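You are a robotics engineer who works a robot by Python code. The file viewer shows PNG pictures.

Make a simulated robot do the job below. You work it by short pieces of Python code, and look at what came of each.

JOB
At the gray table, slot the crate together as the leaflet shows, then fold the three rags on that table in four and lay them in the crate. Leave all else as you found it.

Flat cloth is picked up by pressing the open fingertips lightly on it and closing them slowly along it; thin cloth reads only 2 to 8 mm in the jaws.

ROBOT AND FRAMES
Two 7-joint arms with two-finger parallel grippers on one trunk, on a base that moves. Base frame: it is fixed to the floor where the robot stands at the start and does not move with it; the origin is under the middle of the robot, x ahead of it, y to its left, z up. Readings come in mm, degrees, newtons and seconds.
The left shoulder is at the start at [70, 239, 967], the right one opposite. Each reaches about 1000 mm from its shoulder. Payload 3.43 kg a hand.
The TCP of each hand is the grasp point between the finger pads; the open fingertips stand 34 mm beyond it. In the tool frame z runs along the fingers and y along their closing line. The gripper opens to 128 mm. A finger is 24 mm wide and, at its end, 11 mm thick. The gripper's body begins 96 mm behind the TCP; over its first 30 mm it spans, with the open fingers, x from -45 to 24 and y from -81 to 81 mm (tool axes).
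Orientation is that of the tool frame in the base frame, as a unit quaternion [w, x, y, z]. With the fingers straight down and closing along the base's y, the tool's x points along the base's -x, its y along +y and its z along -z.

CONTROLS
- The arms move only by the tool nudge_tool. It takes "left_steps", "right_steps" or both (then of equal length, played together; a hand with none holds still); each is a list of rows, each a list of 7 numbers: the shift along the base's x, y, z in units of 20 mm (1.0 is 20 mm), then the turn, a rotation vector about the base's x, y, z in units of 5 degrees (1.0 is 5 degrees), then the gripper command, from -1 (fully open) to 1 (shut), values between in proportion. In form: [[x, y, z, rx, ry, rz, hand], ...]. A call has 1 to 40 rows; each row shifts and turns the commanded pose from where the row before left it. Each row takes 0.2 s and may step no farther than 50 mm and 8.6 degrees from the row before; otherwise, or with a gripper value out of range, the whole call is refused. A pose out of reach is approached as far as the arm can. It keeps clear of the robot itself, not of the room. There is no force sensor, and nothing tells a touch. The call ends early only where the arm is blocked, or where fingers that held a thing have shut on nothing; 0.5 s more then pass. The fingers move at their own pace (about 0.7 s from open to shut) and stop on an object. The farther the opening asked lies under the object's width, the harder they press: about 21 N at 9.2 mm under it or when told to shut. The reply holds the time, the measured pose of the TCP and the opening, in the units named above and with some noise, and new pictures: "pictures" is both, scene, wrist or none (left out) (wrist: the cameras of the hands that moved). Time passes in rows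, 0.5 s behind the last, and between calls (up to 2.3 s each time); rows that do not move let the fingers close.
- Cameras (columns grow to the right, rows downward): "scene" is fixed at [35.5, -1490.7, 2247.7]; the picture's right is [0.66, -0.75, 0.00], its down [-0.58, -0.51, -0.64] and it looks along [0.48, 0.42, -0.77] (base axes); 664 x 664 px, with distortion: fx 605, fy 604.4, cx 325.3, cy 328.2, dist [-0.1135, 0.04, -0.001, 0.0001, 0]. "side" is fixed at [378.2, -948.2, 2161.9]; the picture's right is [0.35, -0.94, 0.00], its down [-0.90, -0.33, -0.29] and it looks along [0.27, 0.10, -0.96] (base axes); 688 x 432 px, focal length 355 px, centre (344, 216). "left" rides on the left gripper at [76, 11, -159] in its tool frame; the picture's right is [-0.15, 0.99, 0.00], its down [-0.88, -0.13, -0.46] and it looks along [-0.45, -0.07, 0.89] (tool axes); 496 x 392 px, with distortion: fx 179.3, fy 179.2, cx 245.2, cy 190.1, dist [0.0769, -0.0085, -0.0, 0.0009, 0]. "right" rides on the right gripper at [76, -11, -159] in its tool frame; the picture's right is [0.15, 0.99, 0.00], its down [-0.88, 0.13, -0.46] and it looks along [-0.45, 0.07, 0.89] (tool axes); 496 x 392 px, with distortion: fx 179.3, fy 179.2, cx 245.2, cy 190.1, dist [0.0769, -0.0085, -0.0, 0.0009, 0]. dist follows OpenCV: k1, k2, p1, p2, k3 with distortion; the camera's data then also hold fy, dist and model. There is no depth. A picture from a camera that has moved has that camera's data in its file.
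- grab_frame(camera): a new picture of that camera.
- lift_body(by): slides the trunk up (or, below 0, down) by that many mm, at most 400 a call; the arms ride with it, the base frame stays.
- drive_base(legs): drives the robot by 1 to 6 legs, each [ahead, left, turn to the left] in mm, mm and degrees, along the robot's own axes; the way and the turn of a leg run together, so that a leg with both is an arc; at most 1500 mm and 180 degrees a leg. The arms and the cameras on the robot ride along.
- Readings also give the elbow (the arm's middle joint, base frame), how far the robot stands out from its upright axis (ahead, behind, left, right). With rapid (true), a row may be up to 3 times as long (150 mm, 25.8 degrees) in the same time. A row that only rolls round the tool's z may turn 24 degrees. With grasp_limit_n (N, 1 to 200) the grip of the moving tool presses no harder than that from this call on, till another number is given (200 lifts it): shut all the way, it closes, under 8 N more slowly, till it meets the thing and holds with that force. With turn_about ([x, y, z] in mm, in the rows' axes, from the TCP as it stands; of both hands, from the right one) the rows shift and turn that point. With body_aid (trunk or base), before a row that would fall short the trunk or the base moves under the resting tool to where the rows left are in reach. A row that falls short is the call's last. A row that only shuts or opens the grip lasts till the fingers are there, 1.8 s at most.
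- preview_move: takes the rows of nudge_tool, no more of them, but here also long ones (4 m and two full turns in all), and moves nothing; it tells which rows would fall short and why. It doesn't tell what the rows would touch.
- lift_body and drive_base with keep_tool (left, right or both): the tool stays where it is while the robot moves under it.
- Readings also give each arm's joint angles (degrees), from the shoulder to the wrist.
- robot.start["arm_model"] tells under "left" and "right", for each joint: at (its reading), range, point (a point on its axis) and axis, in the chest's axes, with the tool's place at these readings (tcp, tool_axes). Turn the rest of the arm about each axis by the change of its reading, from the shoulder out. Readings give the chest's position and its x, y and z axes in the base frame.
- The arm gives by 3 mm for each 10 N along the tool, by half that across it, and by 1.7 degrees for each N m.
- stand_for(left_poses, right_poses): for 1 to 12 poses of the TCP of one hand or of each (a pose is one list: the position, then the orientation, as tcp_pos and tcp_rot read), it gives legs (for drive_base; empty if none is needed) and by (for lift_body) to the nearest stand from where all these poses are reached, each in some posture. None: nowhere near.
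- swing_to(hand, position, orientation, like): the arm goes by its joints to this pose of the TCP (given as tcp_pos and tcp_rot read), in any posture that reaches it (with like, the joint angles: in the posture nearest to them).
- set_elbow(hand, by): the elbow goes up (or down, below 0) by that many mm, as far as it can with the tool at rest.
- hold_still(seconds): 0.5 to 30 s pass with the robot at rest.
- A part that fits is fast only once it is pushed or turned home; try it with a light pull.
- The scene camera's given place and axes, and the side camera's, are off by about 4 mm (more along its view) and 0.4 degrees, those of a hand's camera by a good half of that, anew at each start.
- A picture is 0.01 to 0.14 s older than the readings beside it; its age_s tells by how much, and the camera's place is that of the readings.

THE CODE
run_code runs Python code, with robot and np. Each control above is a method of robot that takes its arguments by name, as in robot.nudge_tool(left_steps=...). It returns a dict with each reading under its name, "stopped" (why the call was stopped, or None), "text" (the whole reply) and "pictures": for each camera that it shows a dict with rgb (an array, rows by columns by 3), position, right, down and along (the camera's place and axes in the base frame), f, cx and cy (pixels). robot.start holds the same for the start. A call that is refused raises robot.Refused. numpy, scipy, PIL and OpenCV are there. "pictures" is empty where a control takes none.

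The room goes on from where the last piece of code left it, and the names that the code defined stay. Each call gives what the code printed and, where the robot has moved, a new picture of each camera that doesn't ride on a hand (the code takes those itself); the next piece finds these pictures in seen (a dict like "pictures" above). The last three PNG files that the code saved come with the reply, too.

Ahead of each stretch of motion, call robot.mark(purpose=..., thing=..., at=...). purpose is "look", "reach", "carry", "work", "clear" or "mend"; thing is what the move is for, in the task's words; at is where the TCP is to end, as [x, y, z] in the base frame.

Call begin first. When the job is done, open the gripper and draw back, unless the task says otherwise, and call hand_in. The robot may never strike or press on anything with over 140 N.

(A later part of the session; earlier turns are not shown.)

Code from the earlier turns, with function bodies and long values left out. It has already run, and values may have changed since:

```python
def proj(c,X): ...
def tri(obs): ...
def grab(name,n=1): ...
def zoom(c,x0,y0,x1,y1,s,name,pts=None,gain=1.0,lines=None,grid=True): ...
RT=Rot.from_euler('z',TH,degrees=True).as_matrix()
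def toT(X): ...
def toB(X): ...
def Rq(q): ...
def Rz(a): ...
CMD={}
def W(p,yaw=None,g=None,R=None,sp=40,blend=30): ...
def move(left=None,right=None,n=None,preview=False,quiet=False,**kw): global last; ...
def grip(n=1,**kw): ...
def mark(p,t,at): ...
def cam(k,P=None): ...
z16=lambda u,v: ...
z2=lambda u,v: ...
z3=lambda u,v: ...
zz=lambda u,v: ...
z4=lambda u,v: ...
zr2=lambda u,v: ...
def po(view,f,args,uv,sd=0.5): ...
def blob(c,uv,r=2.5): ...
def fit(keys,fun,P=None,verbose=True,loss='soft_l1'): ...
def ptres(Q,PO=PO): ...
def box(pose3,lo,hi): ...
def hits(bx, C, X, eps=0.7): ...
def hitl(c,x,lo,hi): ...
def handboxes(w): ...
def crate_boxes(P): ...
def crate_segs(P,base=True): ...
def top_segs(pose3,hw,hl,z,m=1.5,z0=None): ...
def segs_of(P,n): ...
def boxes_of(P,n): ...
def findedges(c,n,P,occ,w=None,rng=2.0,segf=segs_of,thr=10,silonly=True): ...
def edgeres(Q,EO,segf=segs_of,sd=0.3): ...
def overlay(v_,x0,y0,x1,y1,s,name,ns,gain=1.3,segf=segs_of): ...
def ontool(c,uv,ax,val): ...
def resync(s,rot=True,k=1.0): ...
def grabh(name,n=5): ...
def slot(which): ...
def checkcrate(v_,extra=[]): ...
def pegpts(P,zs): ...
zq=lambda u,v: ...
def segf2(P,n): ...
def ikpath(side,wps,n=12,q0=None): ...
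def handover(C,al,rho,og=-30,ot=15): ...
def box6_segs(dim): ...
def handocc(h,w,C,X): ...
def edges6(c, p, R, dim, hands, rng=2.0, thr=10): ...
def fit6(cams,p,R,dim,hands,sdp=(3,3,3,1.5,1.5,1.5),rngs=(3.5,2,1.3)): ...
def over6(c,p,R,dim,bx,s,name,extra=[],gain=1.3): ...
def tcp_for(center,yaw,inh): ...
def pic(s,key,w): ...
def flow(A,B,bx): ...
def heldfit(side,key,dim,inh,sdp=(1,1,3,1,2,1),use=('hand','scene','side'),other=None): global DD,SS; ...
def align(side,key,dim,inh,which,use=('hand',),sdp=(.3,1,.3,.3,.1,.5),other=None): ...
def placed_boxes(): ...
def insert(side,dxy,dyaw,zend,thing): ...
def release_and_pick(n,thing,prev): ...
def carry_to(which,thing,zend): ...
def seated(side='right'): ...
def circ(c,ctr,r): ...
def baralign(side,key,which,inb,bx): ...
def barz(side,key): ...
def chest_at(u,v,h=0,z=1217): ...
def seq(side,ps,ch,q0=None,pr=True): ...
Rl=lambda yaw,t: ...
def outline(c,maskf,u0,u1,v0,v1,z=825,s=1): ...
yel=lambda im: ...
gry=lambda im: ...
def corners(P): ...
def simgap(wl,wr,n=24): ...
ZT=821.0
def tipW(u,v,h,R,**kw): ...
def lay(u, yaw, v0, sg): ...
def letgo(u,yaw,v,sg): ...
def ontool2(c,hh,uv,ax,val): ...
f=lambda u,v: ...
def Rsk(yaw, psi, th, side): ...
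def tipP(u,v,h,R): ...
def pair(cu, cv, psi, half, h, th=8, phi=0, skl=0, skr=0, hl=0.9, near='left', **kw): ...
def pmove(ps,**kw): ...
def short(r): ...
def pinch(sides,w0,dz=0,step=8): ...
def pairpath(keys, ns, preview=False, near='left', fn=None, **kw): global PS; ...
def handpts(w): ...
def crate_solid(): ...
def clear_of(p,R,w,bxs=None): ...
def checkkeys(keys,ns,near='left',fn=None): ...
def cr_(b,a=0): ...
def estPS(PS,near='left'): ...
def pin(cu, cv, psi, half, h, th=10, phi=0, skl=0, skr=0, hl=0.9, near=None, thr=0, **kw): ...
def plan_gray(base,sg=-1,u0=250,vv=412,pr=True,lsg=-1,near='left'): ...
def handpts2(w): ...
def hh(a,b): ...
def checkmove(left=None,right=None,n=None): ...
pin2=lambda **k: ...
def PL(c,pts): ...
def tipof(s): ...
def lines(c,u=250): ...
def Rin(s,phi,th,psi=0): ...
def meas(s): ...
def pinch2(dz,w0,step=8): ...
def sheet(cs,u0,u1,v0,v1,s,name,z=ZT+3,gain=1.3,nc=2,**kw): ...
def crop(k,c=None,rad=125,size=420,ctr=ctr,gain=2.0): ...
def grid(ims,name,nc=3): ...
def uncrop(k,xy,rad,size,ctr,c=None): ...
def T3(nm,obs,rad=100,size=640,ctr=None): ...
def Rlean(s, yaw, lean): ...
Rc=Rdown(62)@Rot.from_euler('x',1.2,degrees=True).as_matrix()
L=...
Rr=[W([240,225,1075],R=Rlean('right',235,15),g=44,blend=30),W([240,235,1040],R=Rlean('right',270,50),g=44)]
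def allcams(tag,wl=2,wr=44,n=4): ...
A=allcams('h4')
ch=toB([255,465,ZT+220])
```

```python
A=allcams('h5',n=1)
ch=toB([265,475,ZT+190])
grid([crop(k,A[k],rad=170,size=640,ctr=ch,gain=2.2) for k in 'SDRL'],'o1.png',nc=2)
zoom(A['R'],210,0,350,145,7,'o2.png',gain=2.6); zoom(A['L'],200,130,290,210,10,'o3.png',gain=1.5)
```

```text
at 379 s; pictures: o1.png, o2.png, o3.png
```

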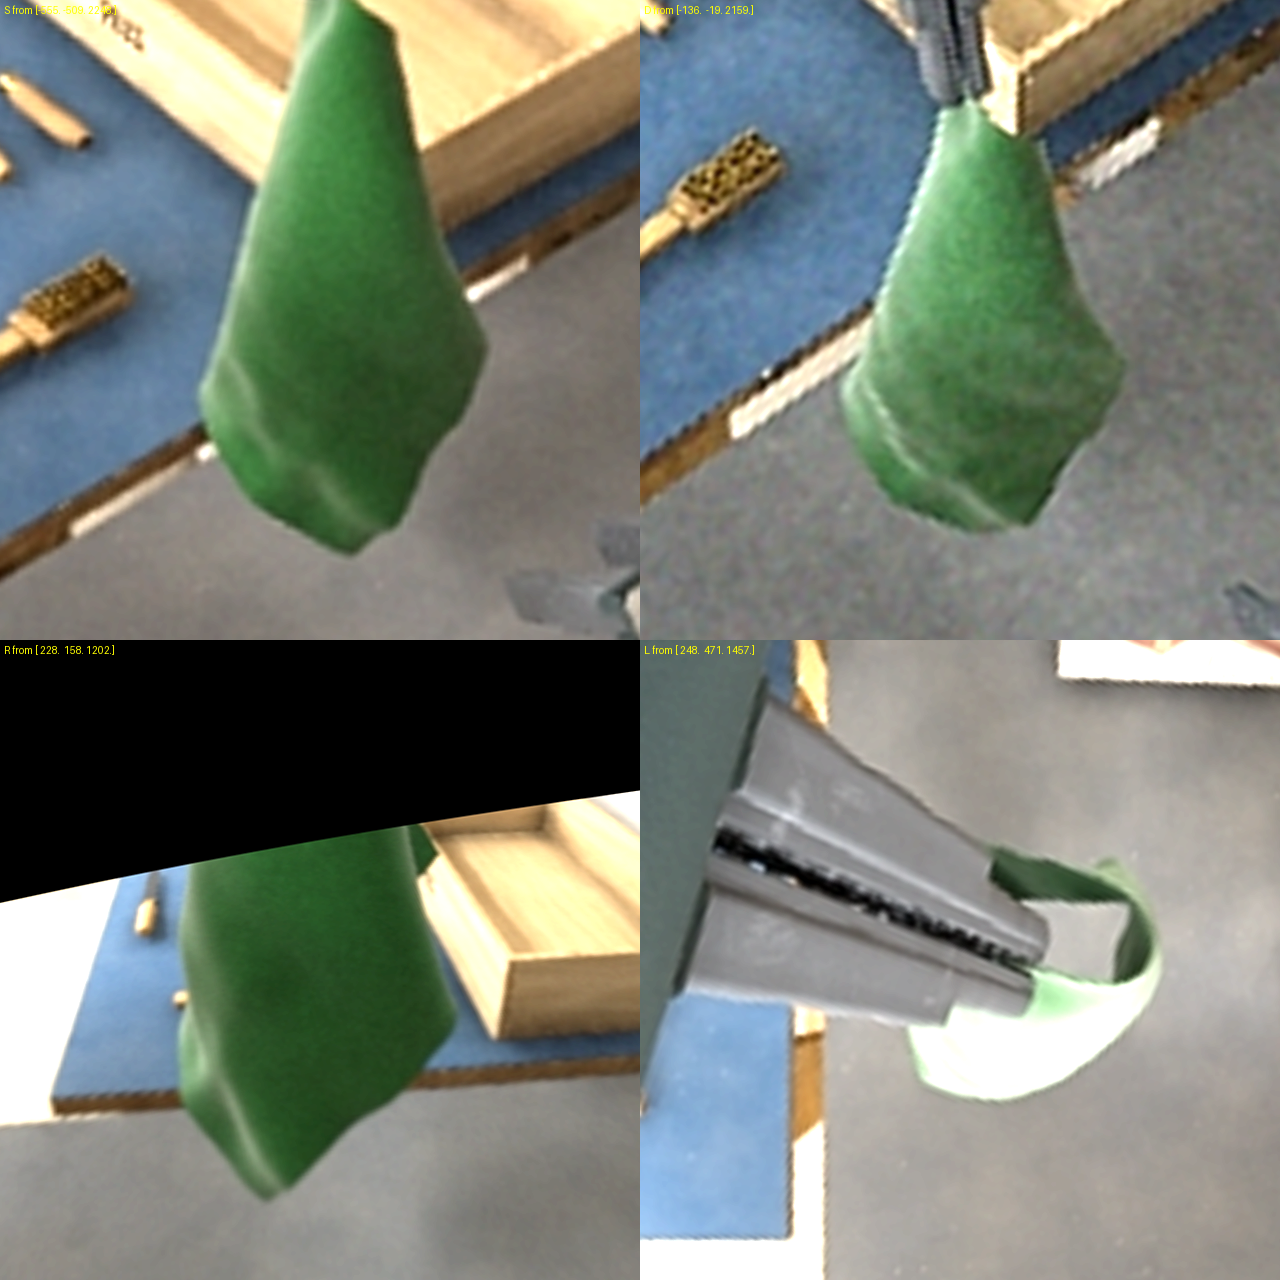

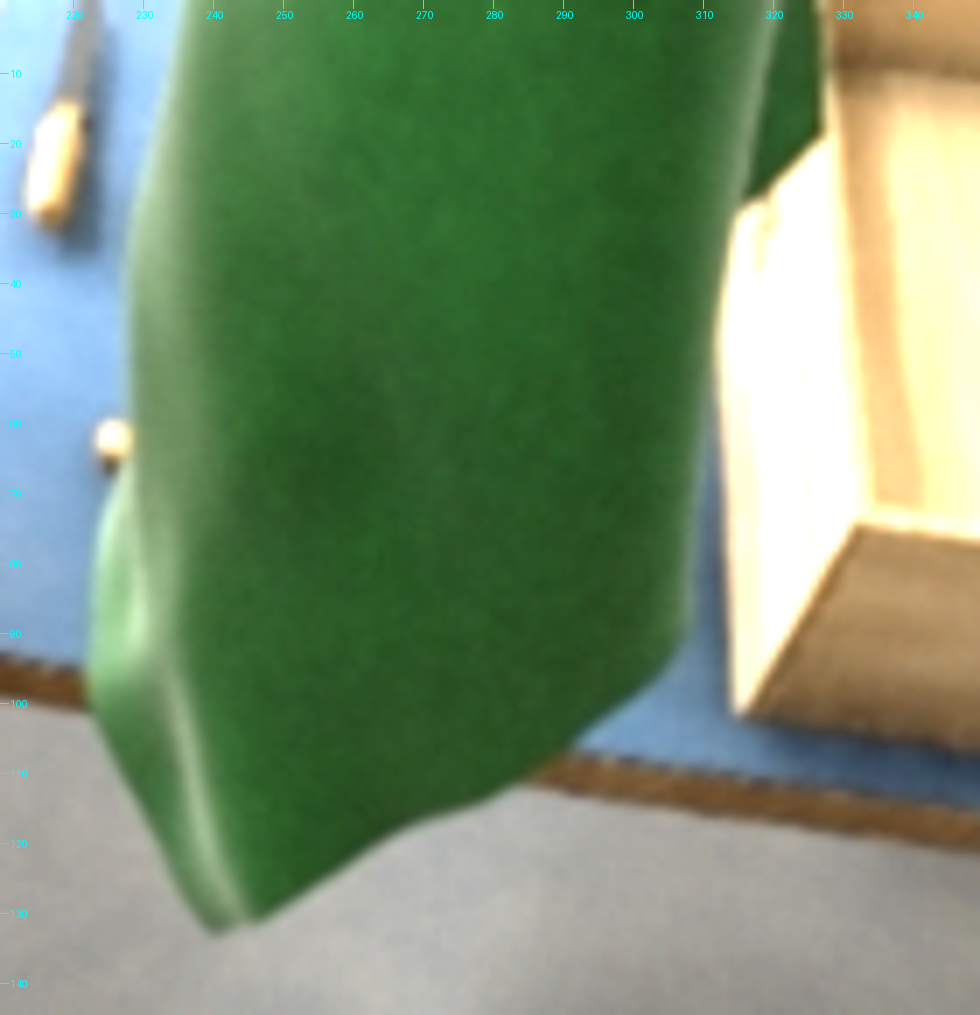

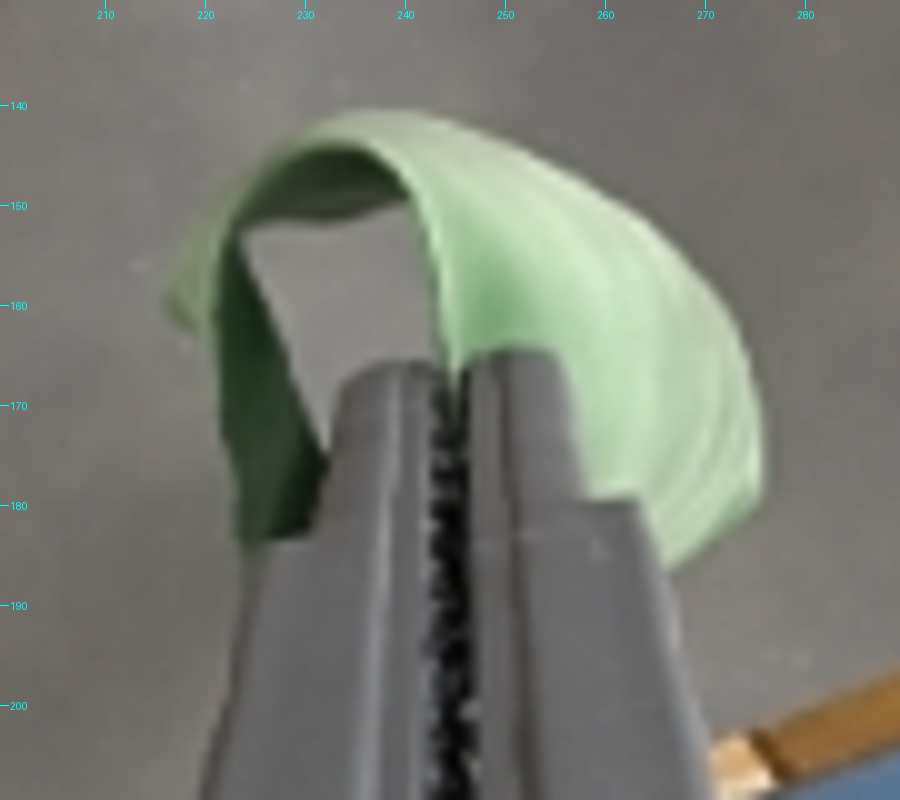

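```python
def T4(nm,obs,rad,size,ctr,A):
    o=[]
    for k,xy in obs:
        o.append((A[k[0]],np.array(xy,float)) if k.endswith('p') else uncrop(k,xy,rad,size,ctr,A[k]))
    X,e=tri(o); X=toT(X)-[0,0,ZT]; print(nm,X.round(),np.round(e,1).tolist()); return X
T4('low',[('S',(350,554)),('Rp',(240,133)),('D',(985,533))],170,640,ch,A)
T4('low',[('S',(350,554)),('Rp',(240,133))],170,640,ch,A)
T4('right bulge',[('S',(489,348)),('Rp',(306,93)),('D',(1127,365)),('Lp',(216,160))],170,640,ch,A)
T4('K2?',[('Rp',(327,19)),('Lp',(224,187))],170,640,ch,A)
T4('K2?',[('Rp',(327,19)),('Lp',(226,200))],170,640,ch,A)
T4('left bulge',[('S',(200,395)),('Rp',(222,92)),('D',(842,390)),('Lp',(276,178))],170,640,ch,A)
print(tipof('left')-[0,0,ZT])
```

```text
low [228. 406.  88.] [[-0.0, 0.3], [-0.5, -0.0], [0.0, -0.5]]
low [229. 406.  88.] [[0.1, 0.0], [0.0, -0.1]]
right bulge [315. 395. 200.] [[0.0, -0.6], [-1.0, 1.6], [-0.0, -0.7], [1.0, -0.4]]
K2? [318. 463. 252.] [[-1.9, -0.1], [-1.1, 0.2]]
K2? [327. 492. 240.] [[-1.4, -0.1], [-0.8, 0.2]]
left bulge [197. 495. 134.] [[1.3, 6.6], [8.3, -15.0], [2.0, 3.0], [-1.3, 0.4]]
[255. 465. 430.]
at 379 s; pictures: none, as the robot has not moved
```

```python
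L=[tipW(235,480,432,Rlean('left',32,6),g=0,sp=20,blend=10),tipW(215,490,432,Rlean('left',-12,-12),g=0,sp=20)]
seq('left',[('a',w['p'],w['R']) for w in L],chest_at(-337,384))
move(left=L,preview=True)
mark('work','green rag',L[-1]['p'])
r=move(left=L,n=14)
```

```text
left a [125, 23, -99, 82, -53, 100, -87] err 0.0 [  68.  764. 1447.]
   left a [126, 30, -91, 102, -67, 94, -119] err 0.0 [  48.  812. 1442.]
14 rows: every row is in reach
left T [ 208.9  490.  1285.7] yaw -11.89 tilt 11.72 w 2.2 q [126, 31, -90, 103, -67, 94, -118] elb [  47.  812. 1443.]
right T [ 238.9  233.8 1040. ] yaw -90.31 tilt 50.22 w 45.3 q [71, 53, -67, 108, -66, 62, -45] elb [  -2. -184. 1138.]
robot [-337.  384.] -0.3 chest z 1218.7 t 382.3 stopped: None
 err left [ 0.8 -1.5 -0.6] [0.09 0.27 0.12]
at 382 s; pictures: scene, side
```

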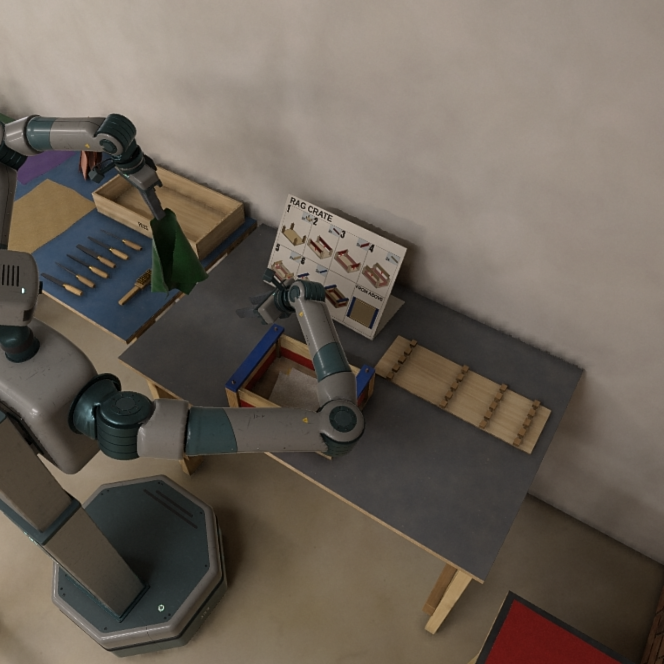

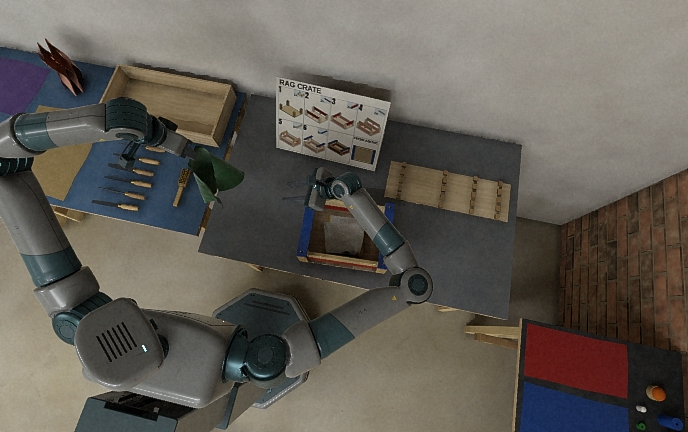

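```python
A=allcams('h6',n=1)
ch=toB([215,490,ZT+220])
grid([crop(k,A[k],rad=200,size=640,ctr=ch,gain=2.2) for k in 'SDRL'],'o1.png',nc=2)
zoom(A['R'],150,0,350,145,5,'o2.png',gain=2.4); zoom(A['L'],190,100,300,210,9,'o3.png',gain=1.5)
```

```text
at 384 s; pictures: o1.png, o2.png, o3.png
```

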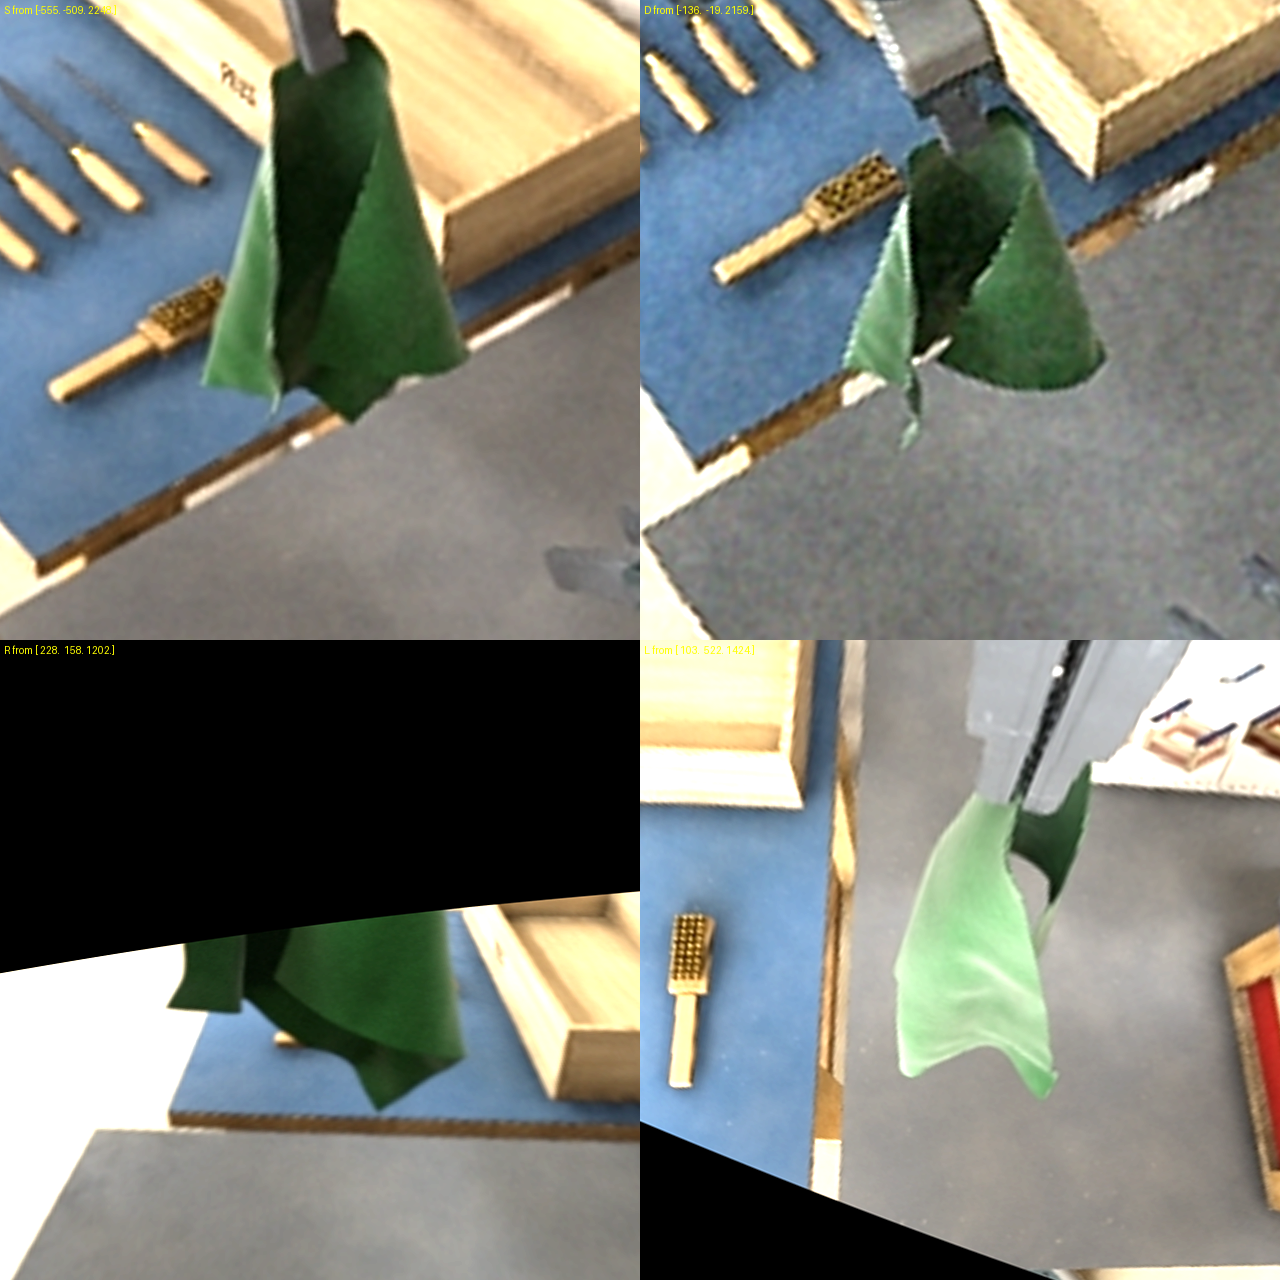

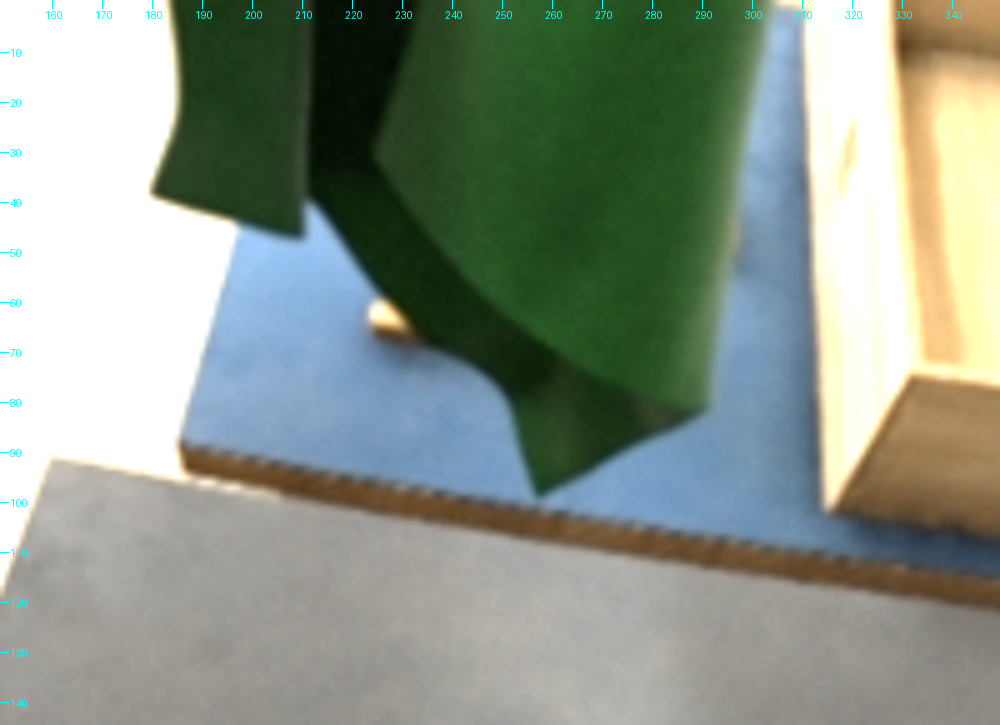

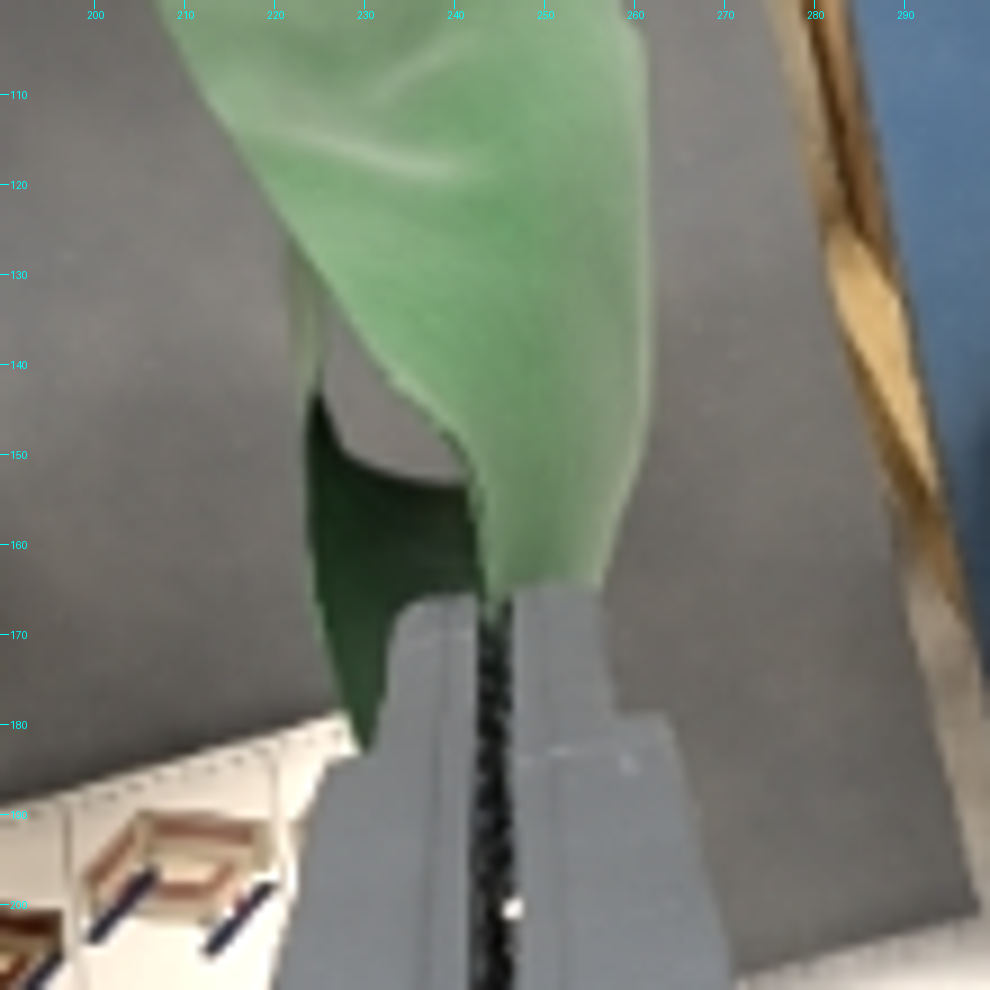

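```python
A0=A; A=allcams('h7',n=3)
ck=toB([150,450,ZT+220])
grid([crop(k,A[k],rad=100,size=420,ctr=ck,gain=2.2) for k in 'SDRL']+[crop(k,A0[k],rad=100,size=420,ctr=ck,gain=2.2) for k in 'RL'],'o1.png',nc=3)
```

```text
at 386 s; pictures: o1.png
```

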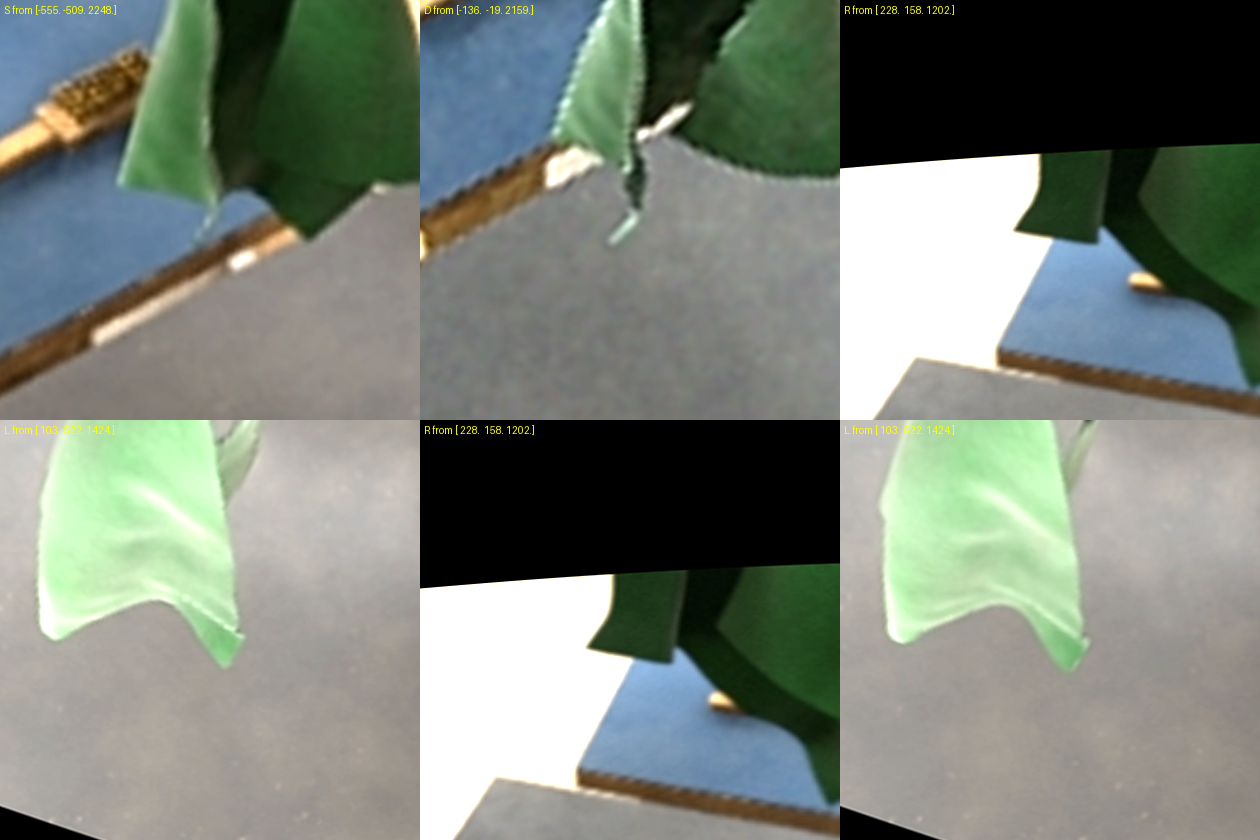

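```python
a=(100,420,ck,A)
T4('P1',[('L',(243,637)),('D',(638,213))],*a)
T4('P1',[('L',(243,637)),('D',(638,213)),('S',(214,212))],*a)
T4('P1r',[('L',(243,637)),('D',(638,213)),('R',(1098,243))],*a)
T4('P2',[('L',(226,666)),('D',(608,243))],*a)
T4('P2',[('L',(226,666)),('D',(608,243)),('S',(196,242))],*a)
T4('P2r',[('L',(226,666)),('D',(608,243)),('R',(1015,231))],*a)
T4('P2r2',[('L',(226,666)),('D',(608,243)),('R',(1098,243))],*a)
T4('P3',[('L',(45,638)),('S',(118,184)),('D',(555,135))],*a)
T4('P3r',[('L',(45,638)),('S',(118,184)),('R',(1015,231))],*a)
T4('P4',[('L',(165,600)),('S',(205,203)),('D',(625,168))],*a)
grid([crop(k,A[k],rad=55,size=600,ctr=toB([130,440,ZT+210]),gain=g) for k,g in zip('SDRL',(2.2,2.2,3.2,1.6))],'o1.png',nc=2)
```

```text
P1 [146. 438. 240.] [[0.2, 0.9], [-0.2, 0.4]]
P1 [146. 438. 234.] [[0.8, 0.1], [0.4, 1.0], [0.3, -1.0]]
P1r [159. 441. 212.] [[7.3, 4.6], [2.8, -0.7], [-12.2, -4.1]]
P2 [133. 441. 217.] [[-0.0, -0.0], [0.0, -0.0]]
P2 [134. 441. 216.] [[0.1, 0.4], [0.3, -0.1], [-0.5, 0.0]]
P2r [134. 442. 212.] [[1.0, 0.2], [0.6, 0.1], [-0.9, -1.0]]
P2r2 [148. 446. 203.] [[7.3, 6.8], [1.4, -3.2], [-18.4, -0.2]]
P3 [150. 526. 174.] [[-0.3, 0.9], [0.3, 0.3], [-0.6, 0.2]]
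P3r [136. 517. 180.] [[-7.4, -5.8], [-1.3, 3.5], [13.5, -6.7]]
P4 [164. 472. 203.] [[0.8, -1.8], [-0.2, -1.3], [1.5, 0.4]]
at 386 s; pictures: o1.png
```

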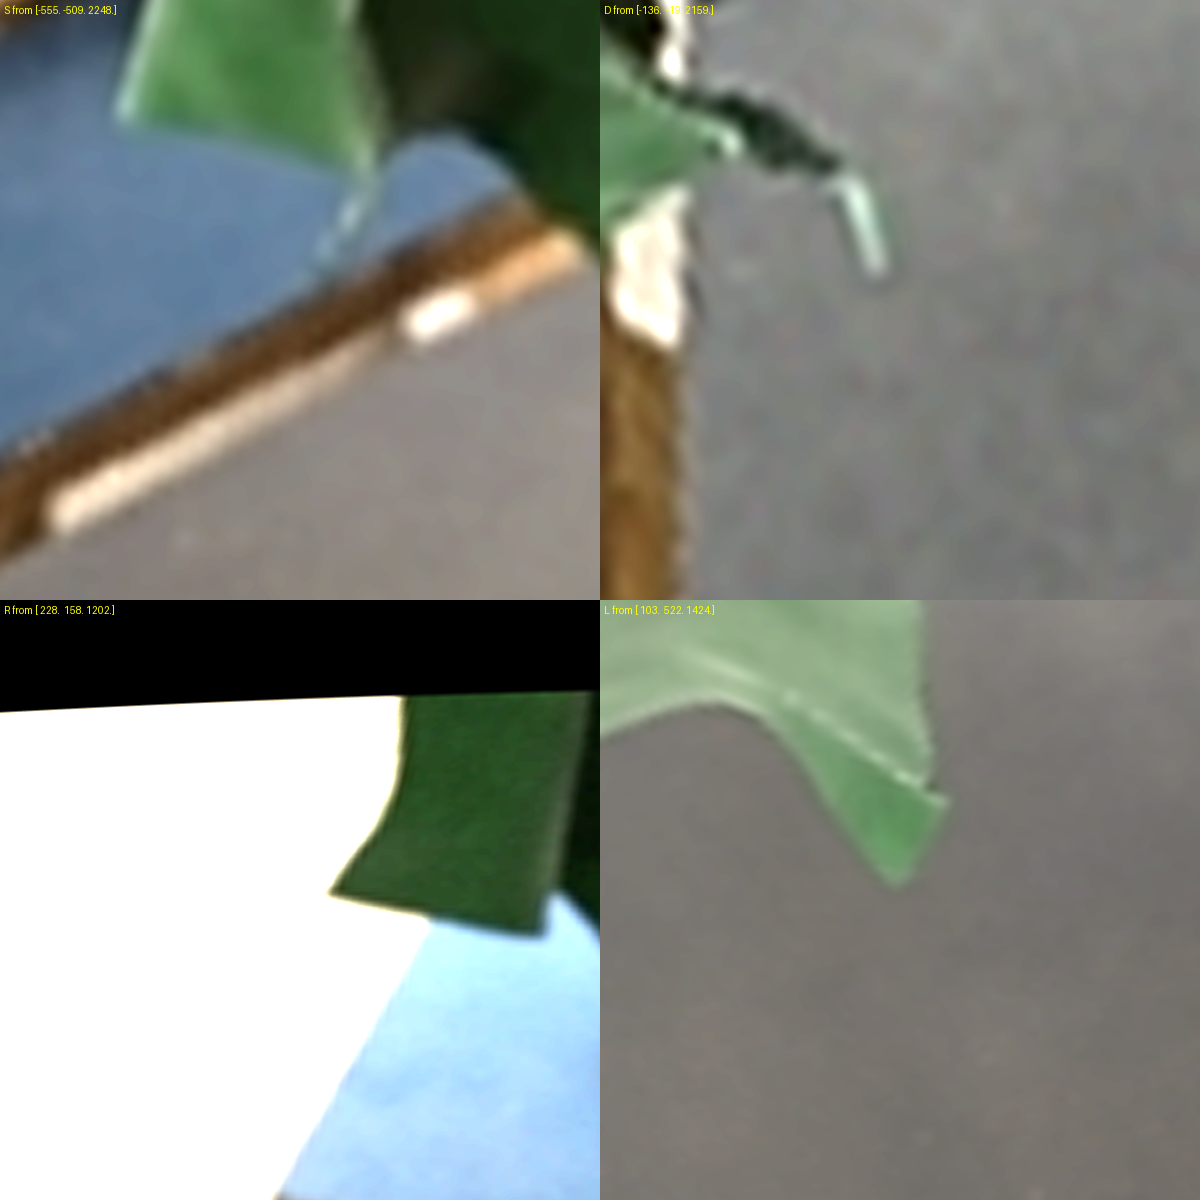

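```python
K2=np.array([134,441,214.]); e2=np.array([12,-3,24.]); e3=np.array([30,31,-11.])
t0=tipof('left')-[0,0,ZT]; ang=38; t1=t0+[20,0,0]
rot=Rz(ang); K2n=t1+rot@(K2-t0); e2n=rot@e2/np.linalg.norm(e2); e3n=rot@e3/np.linalg.norm(e3); print(K2n,e2n,e3n)
def frame(z,x):
    z=z/np.linalg.norm(z); x=x-z*(x@z); x/=np.linalg.norm(x); return RT@np.stack([x,np.cross(z,x),z],1)
zg=e3n*np.cos(0.14)-e2n*np.sin(0.14); Rg=frame(zg,e2n+np.array([0,0,0.9]))
print((RT.T@Rg).round(2).T)
tg=K2n+26*e3n+11*e2n; pre=tg-85*(RT.T@Rg[:,2])
L=[tipW(*t1,RT@rot@RT.T@CMD['left']['R'],g=0,sp=20)]
Rr=[tipW(*pre,Rg,g=40,sp=20)]
seq('right',[('pre',Rr[0]['p'],Rg),('grasp',tipW(*tg,Rg)['p'],Rg)],chest_at(-337,384)); seq('left',[('a',w['p'],w['R']) for w in L],chest_at(-337,384))
checkmove(L,Rr,n=9); move(L,Rr,preview=True,n=9)
```

```text
[201.33854125 401.51889357 214.        ] [0.41863383 0.18607057 0.88888889] [ 0.10231024  0.96357832 -0.24708186]
[[ 0.25  0.35  0.9 ]
 [ 0.97 -0.13 -0.21]
 [ 0.04  0.93 -0.37]]
   right pre [65, 52, -65, 116, -62, 42, -29] err 0.0 [   0. -173. 1112.]
   right grasp [66, 43, -71, 115, -74, 36, -20] err 0.0 [  45. -121. 1094.]
   left a [129, 24, -99, 96, -66, 96, -85] err 0.0 [  48.  771. 1470.]
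9 rows (hands, crate, table): [(285, 94, 191), (281, 104, 196), (272, 112, 201), (259, 121, 207), (246, 129, 212), (234, 132, 218), (222, 132, 223), (211, 133, 229), (207, 134, 231)]
9 rows: every row is in reach
at 386 s; pictures: scene, side
```

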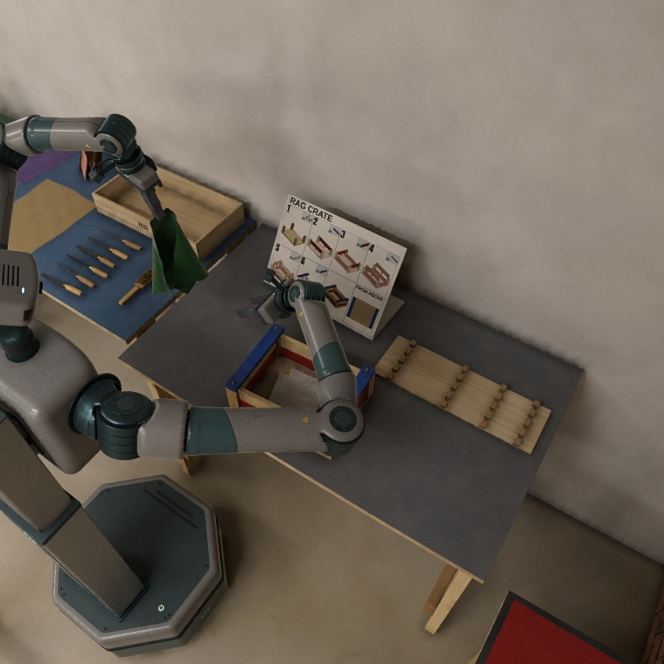

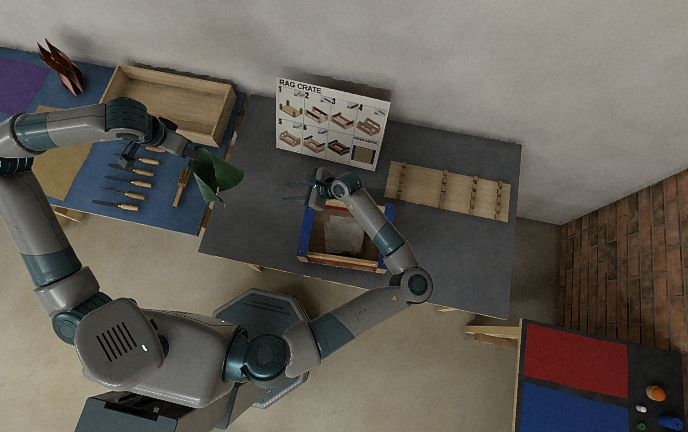

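```python
mark('reach','green rag',tipW(*tg,Rg)['p'])
r=move(L,Rr,n=10)
```

```text
left T [ 228.9  484.3 1286.1] yaw 25.68 tilt 11.88 w 2.2 q [129, 25, -98, 97, -66, 97, -84] elb [  49.  772. 1471.]
right T [ 203.3  316.9 1082.5] yaw -125.56 tilt 68.53 w 39.1 q [66, 52, -66, 117, -62, 42, -28] elb [  -1. -176. 1115.]
robot [-337.  384.] -0.3 chest z 1219.2 t 388.7 stopped: None
 err left [ 0.3 -2.6 -0.2] [ 0.25  0.26 -0.25]
 err right [-0.2 -1.2  0.3] [0.19 0.16 0.17]
at 389 s; pictures: scene, side
```

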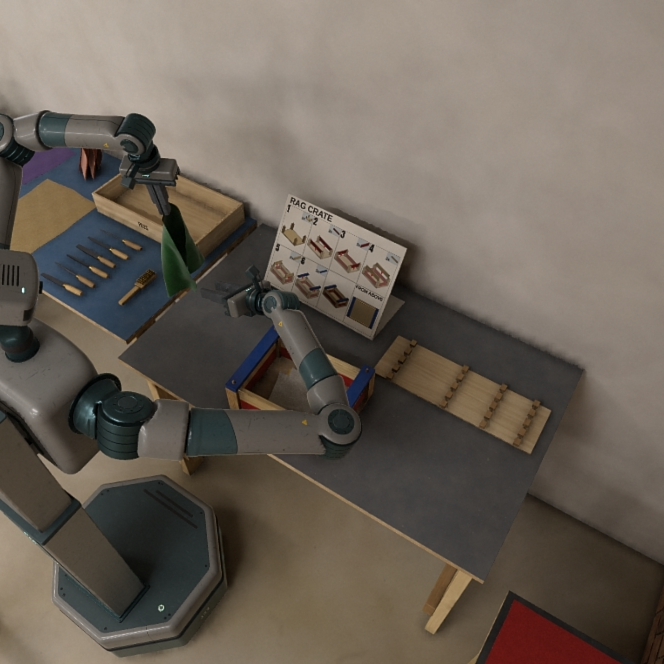

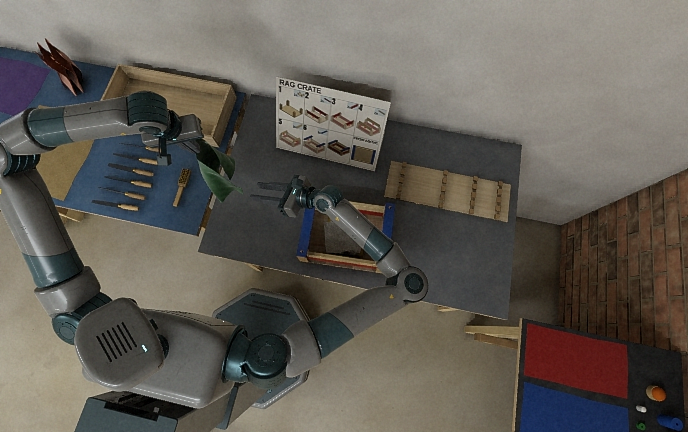

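```python
A=allcams('h8',wr=40,n=2)
ck=toB(K2n+[5,15,ZT+10])
grid([crop(k,A[k],rad=80,size=600,ctr=ck,gain=g) for k,g in zip('SDRL',(2.2,2.2,2.4,1.6))],'o1.png',nc=2)
P=toB(np.array([K2n,K2n+27*e2n,K2n+44*e3n,tg])+[0,0,ZT])
zoom(A['R'],160,40,340,220,5,'o2.png',gain=2.0,pts=proj(A['R'],P))
print(proj(A['L'],P).round()); pl=proj(A['L'],P)[0].astype(int)
zoom(A['L'],pl[0]-50,max(0,pl[1]-50),pl[0]+50,pl[1]+50,8,'o3.png',gain=1.5,pts=proj(A['L'],P))
```

```text
[[202.  81.]
 [202.  92.]
 [224.  91.]
 [216.  91.]]
at 390 s; pictures: o1.png, o2.png, o3.png
```

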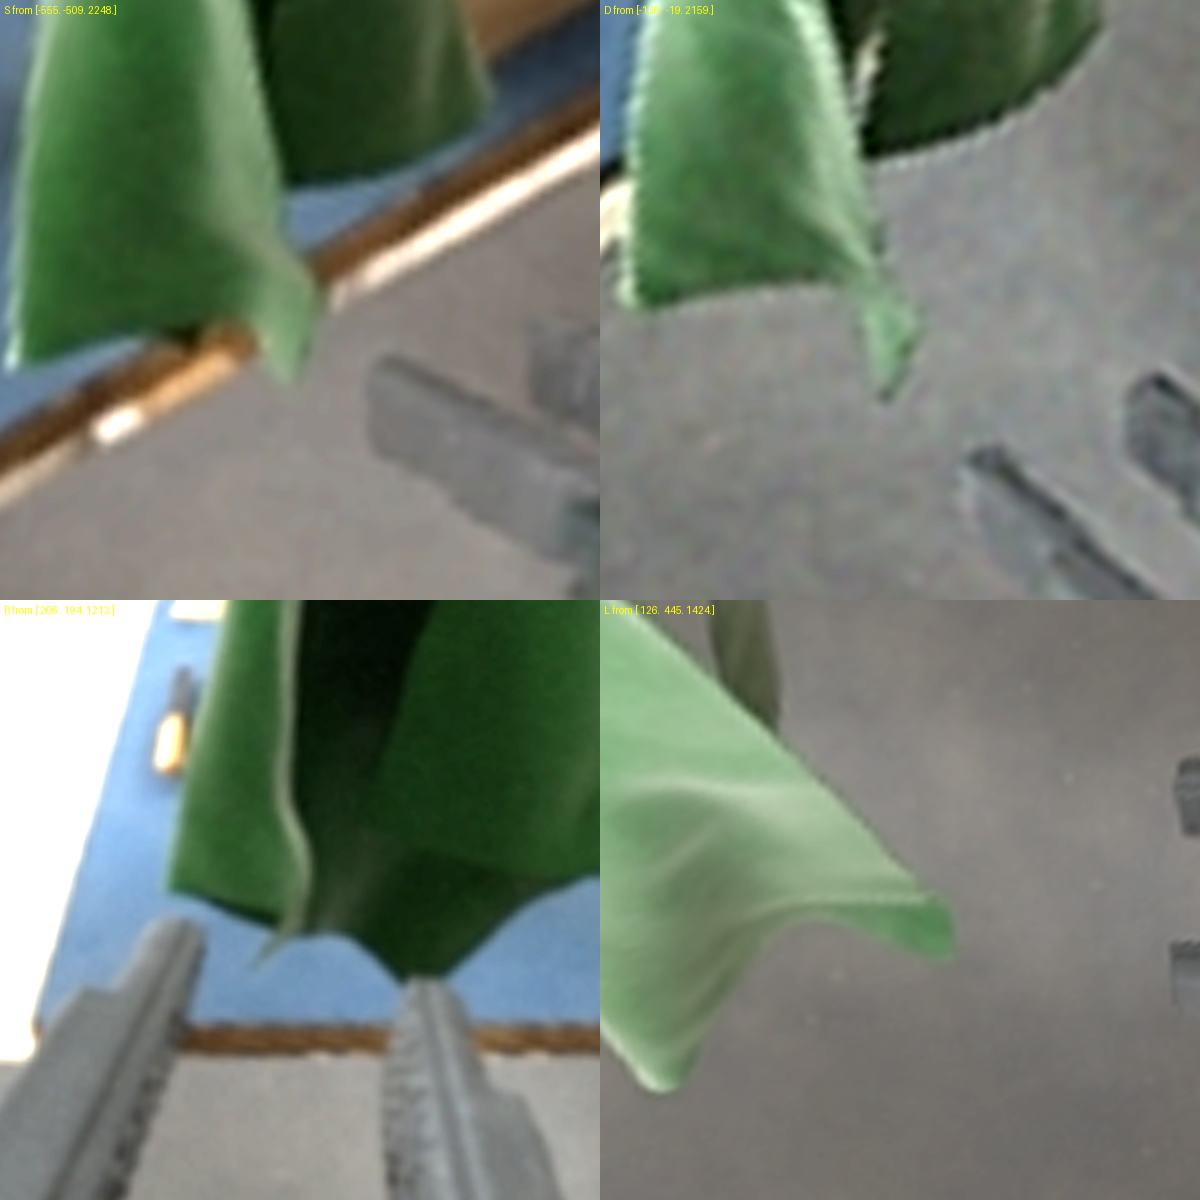

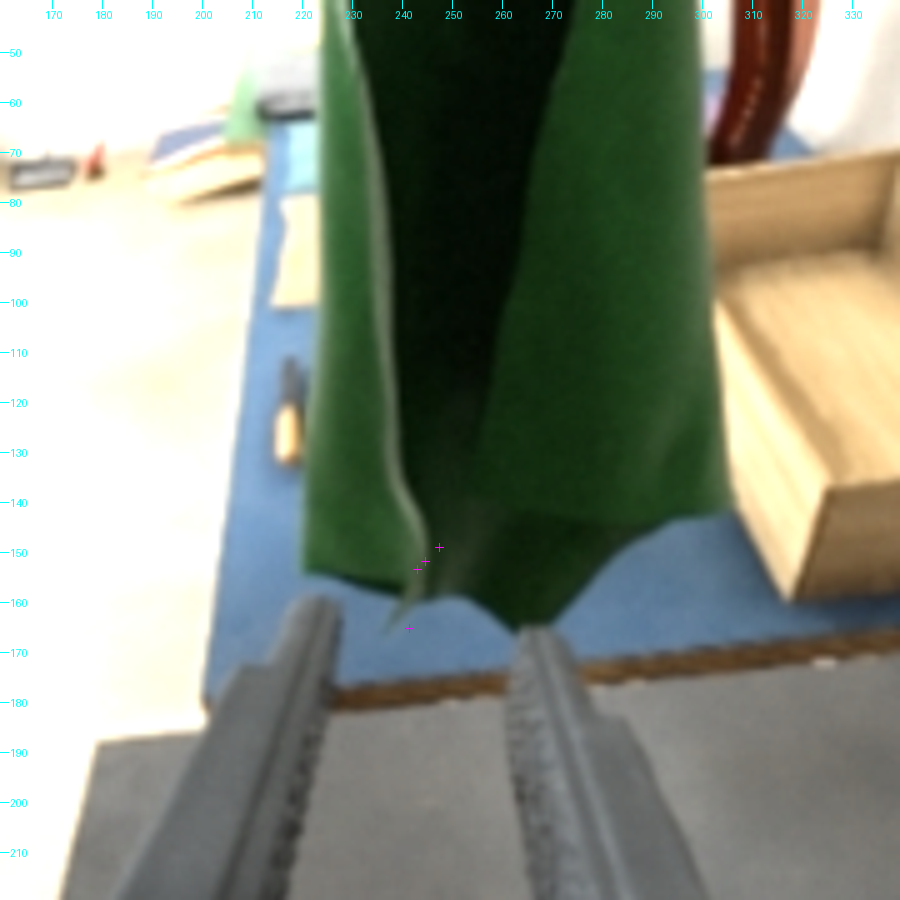

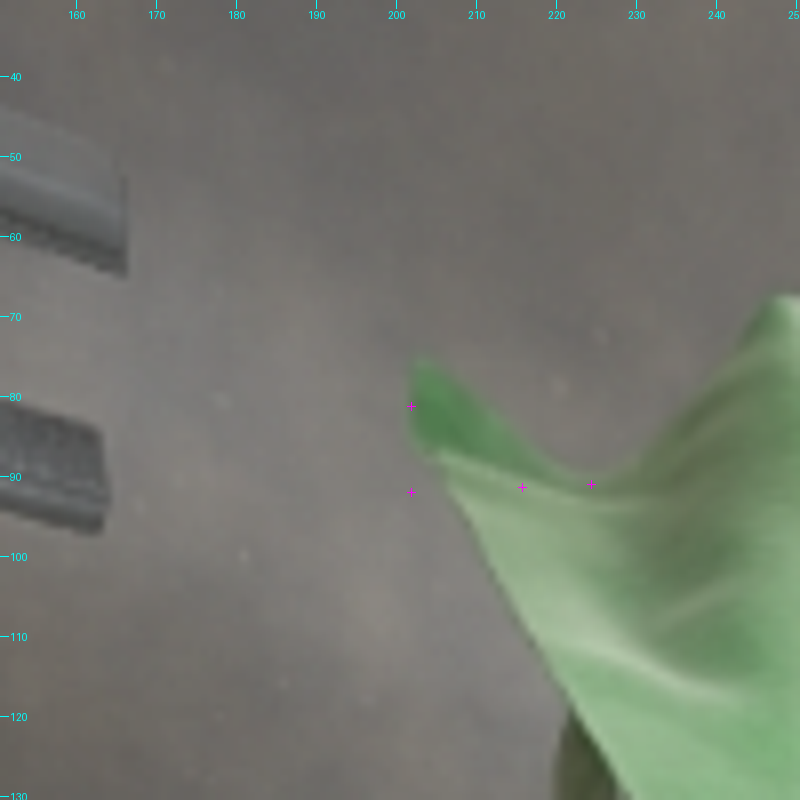

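```python
a=(80,600,ck,A)
k=T4('K2',[('S',(290,388)),('D',(886,403)),('R',(254,970)),('L',(952,962))],*a)
p1=T4('P1',[('S',(320,292)),('D',(922,328)),('L',(945,898))],*a)
p4=T4('P4',[('S',(245,325)),('D',(850,292)),('L',(825,918))],*a)
dk=k-K2n; print(dk)
tg2=tg+np.array([dk[0]*0.7,dk[1],dk[2]])+[1,1,0]
Rt=RT.T@Rg
for nm,q in(('K2',k),('P1',p1),('P4',p4)): print(nm,((q-tg2)@Rt).round(1))
```

```text
K2 [192. 401. 211.] [[0.3, 0.2], [-0.2, -1.0], [-1.7, 0.9], [0.2, -0.1]]
P1 [204. 404. 235.] [[0.3, 0.6], [-0.6, -0.6], [-0.6, -0.6]]
P4 [205. 436. 200.] [[0.4, -0.1], [-0.0, -0.1], [0.3, -0.5]]
[-9.74299792 -0.13596023 -3.11968747]
K2 [-15.6  -6.5 -25.3]
P1 [ 10.7  -0.2 -31. ]
P4 [-9.9  4.  11.4]
at 390 s; pictures: none, as the robot has not moved
```

```python
tg3=tg2-4.5*Rt[:,0]-1.5*Rt[:,1]
er=meas('right')-CMD['right']['p']; print(er)
r=move(right=[tipW(*(tg3-er-45*Rt[:,2]),Rg,g=38,sp=22,blend=10),tipW(*(tg3-er),Rg,g=34,sp=16)])
cr0=pic('right','Rh9',34)
r=grip(right=0)
A=allcams('h10',wr=2,n=1)
grid([crop('before',cr0,rad=80,size=600,ctr=ck,gain=2.4)]+[crop(k,A[k],rad=80,size=600,ctr=ck,gain=g) for k,g in zip('SRL',(2.2,2.4,1.6))],'o1.png',nc=2)
```

```text
[ 0.09171881 -1.01715931  1.49646781]
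left T [ 228.9  485.  1286.2] yaw 25.70 tilt 11.95 w 2.2 q [129, 25, -98, 97, -66, 97, -84] elb [  49.  772. 1471.]
right T [ 197.9  397.1 1042.5] yaw -126.14 tilt 68.65 w 36.3 q [66, 43, -73, 117, -77, 34, -18] elb [  40. -127. 1094.]
robot [-337.  384.] -0.3 chest z 1219.2 t 392.9 stopped: None
 err right [-0.8 -0.4 -0. ] [ 0.3   0.1  -0.37]
left T [ 228.9  485.  1286.2] yaw 25.70 tilt 11.95 w 2.2 q [129, 25, -98, 97, -66, 97, -84] elb [  49.  772. 1471.]
right T [ 197.6  396.9 1042.5] yaw -126.31 tilt 68.67 w 1.9 q [66, 43, -73, 117, -76, 34, -18] elb [  40. -127. 1093.]
robot [-337.  384.] -0.3 chest z 1219.2 t 393.6 stopped: None
at 394 s; pictures: scene, side, o1.png
```

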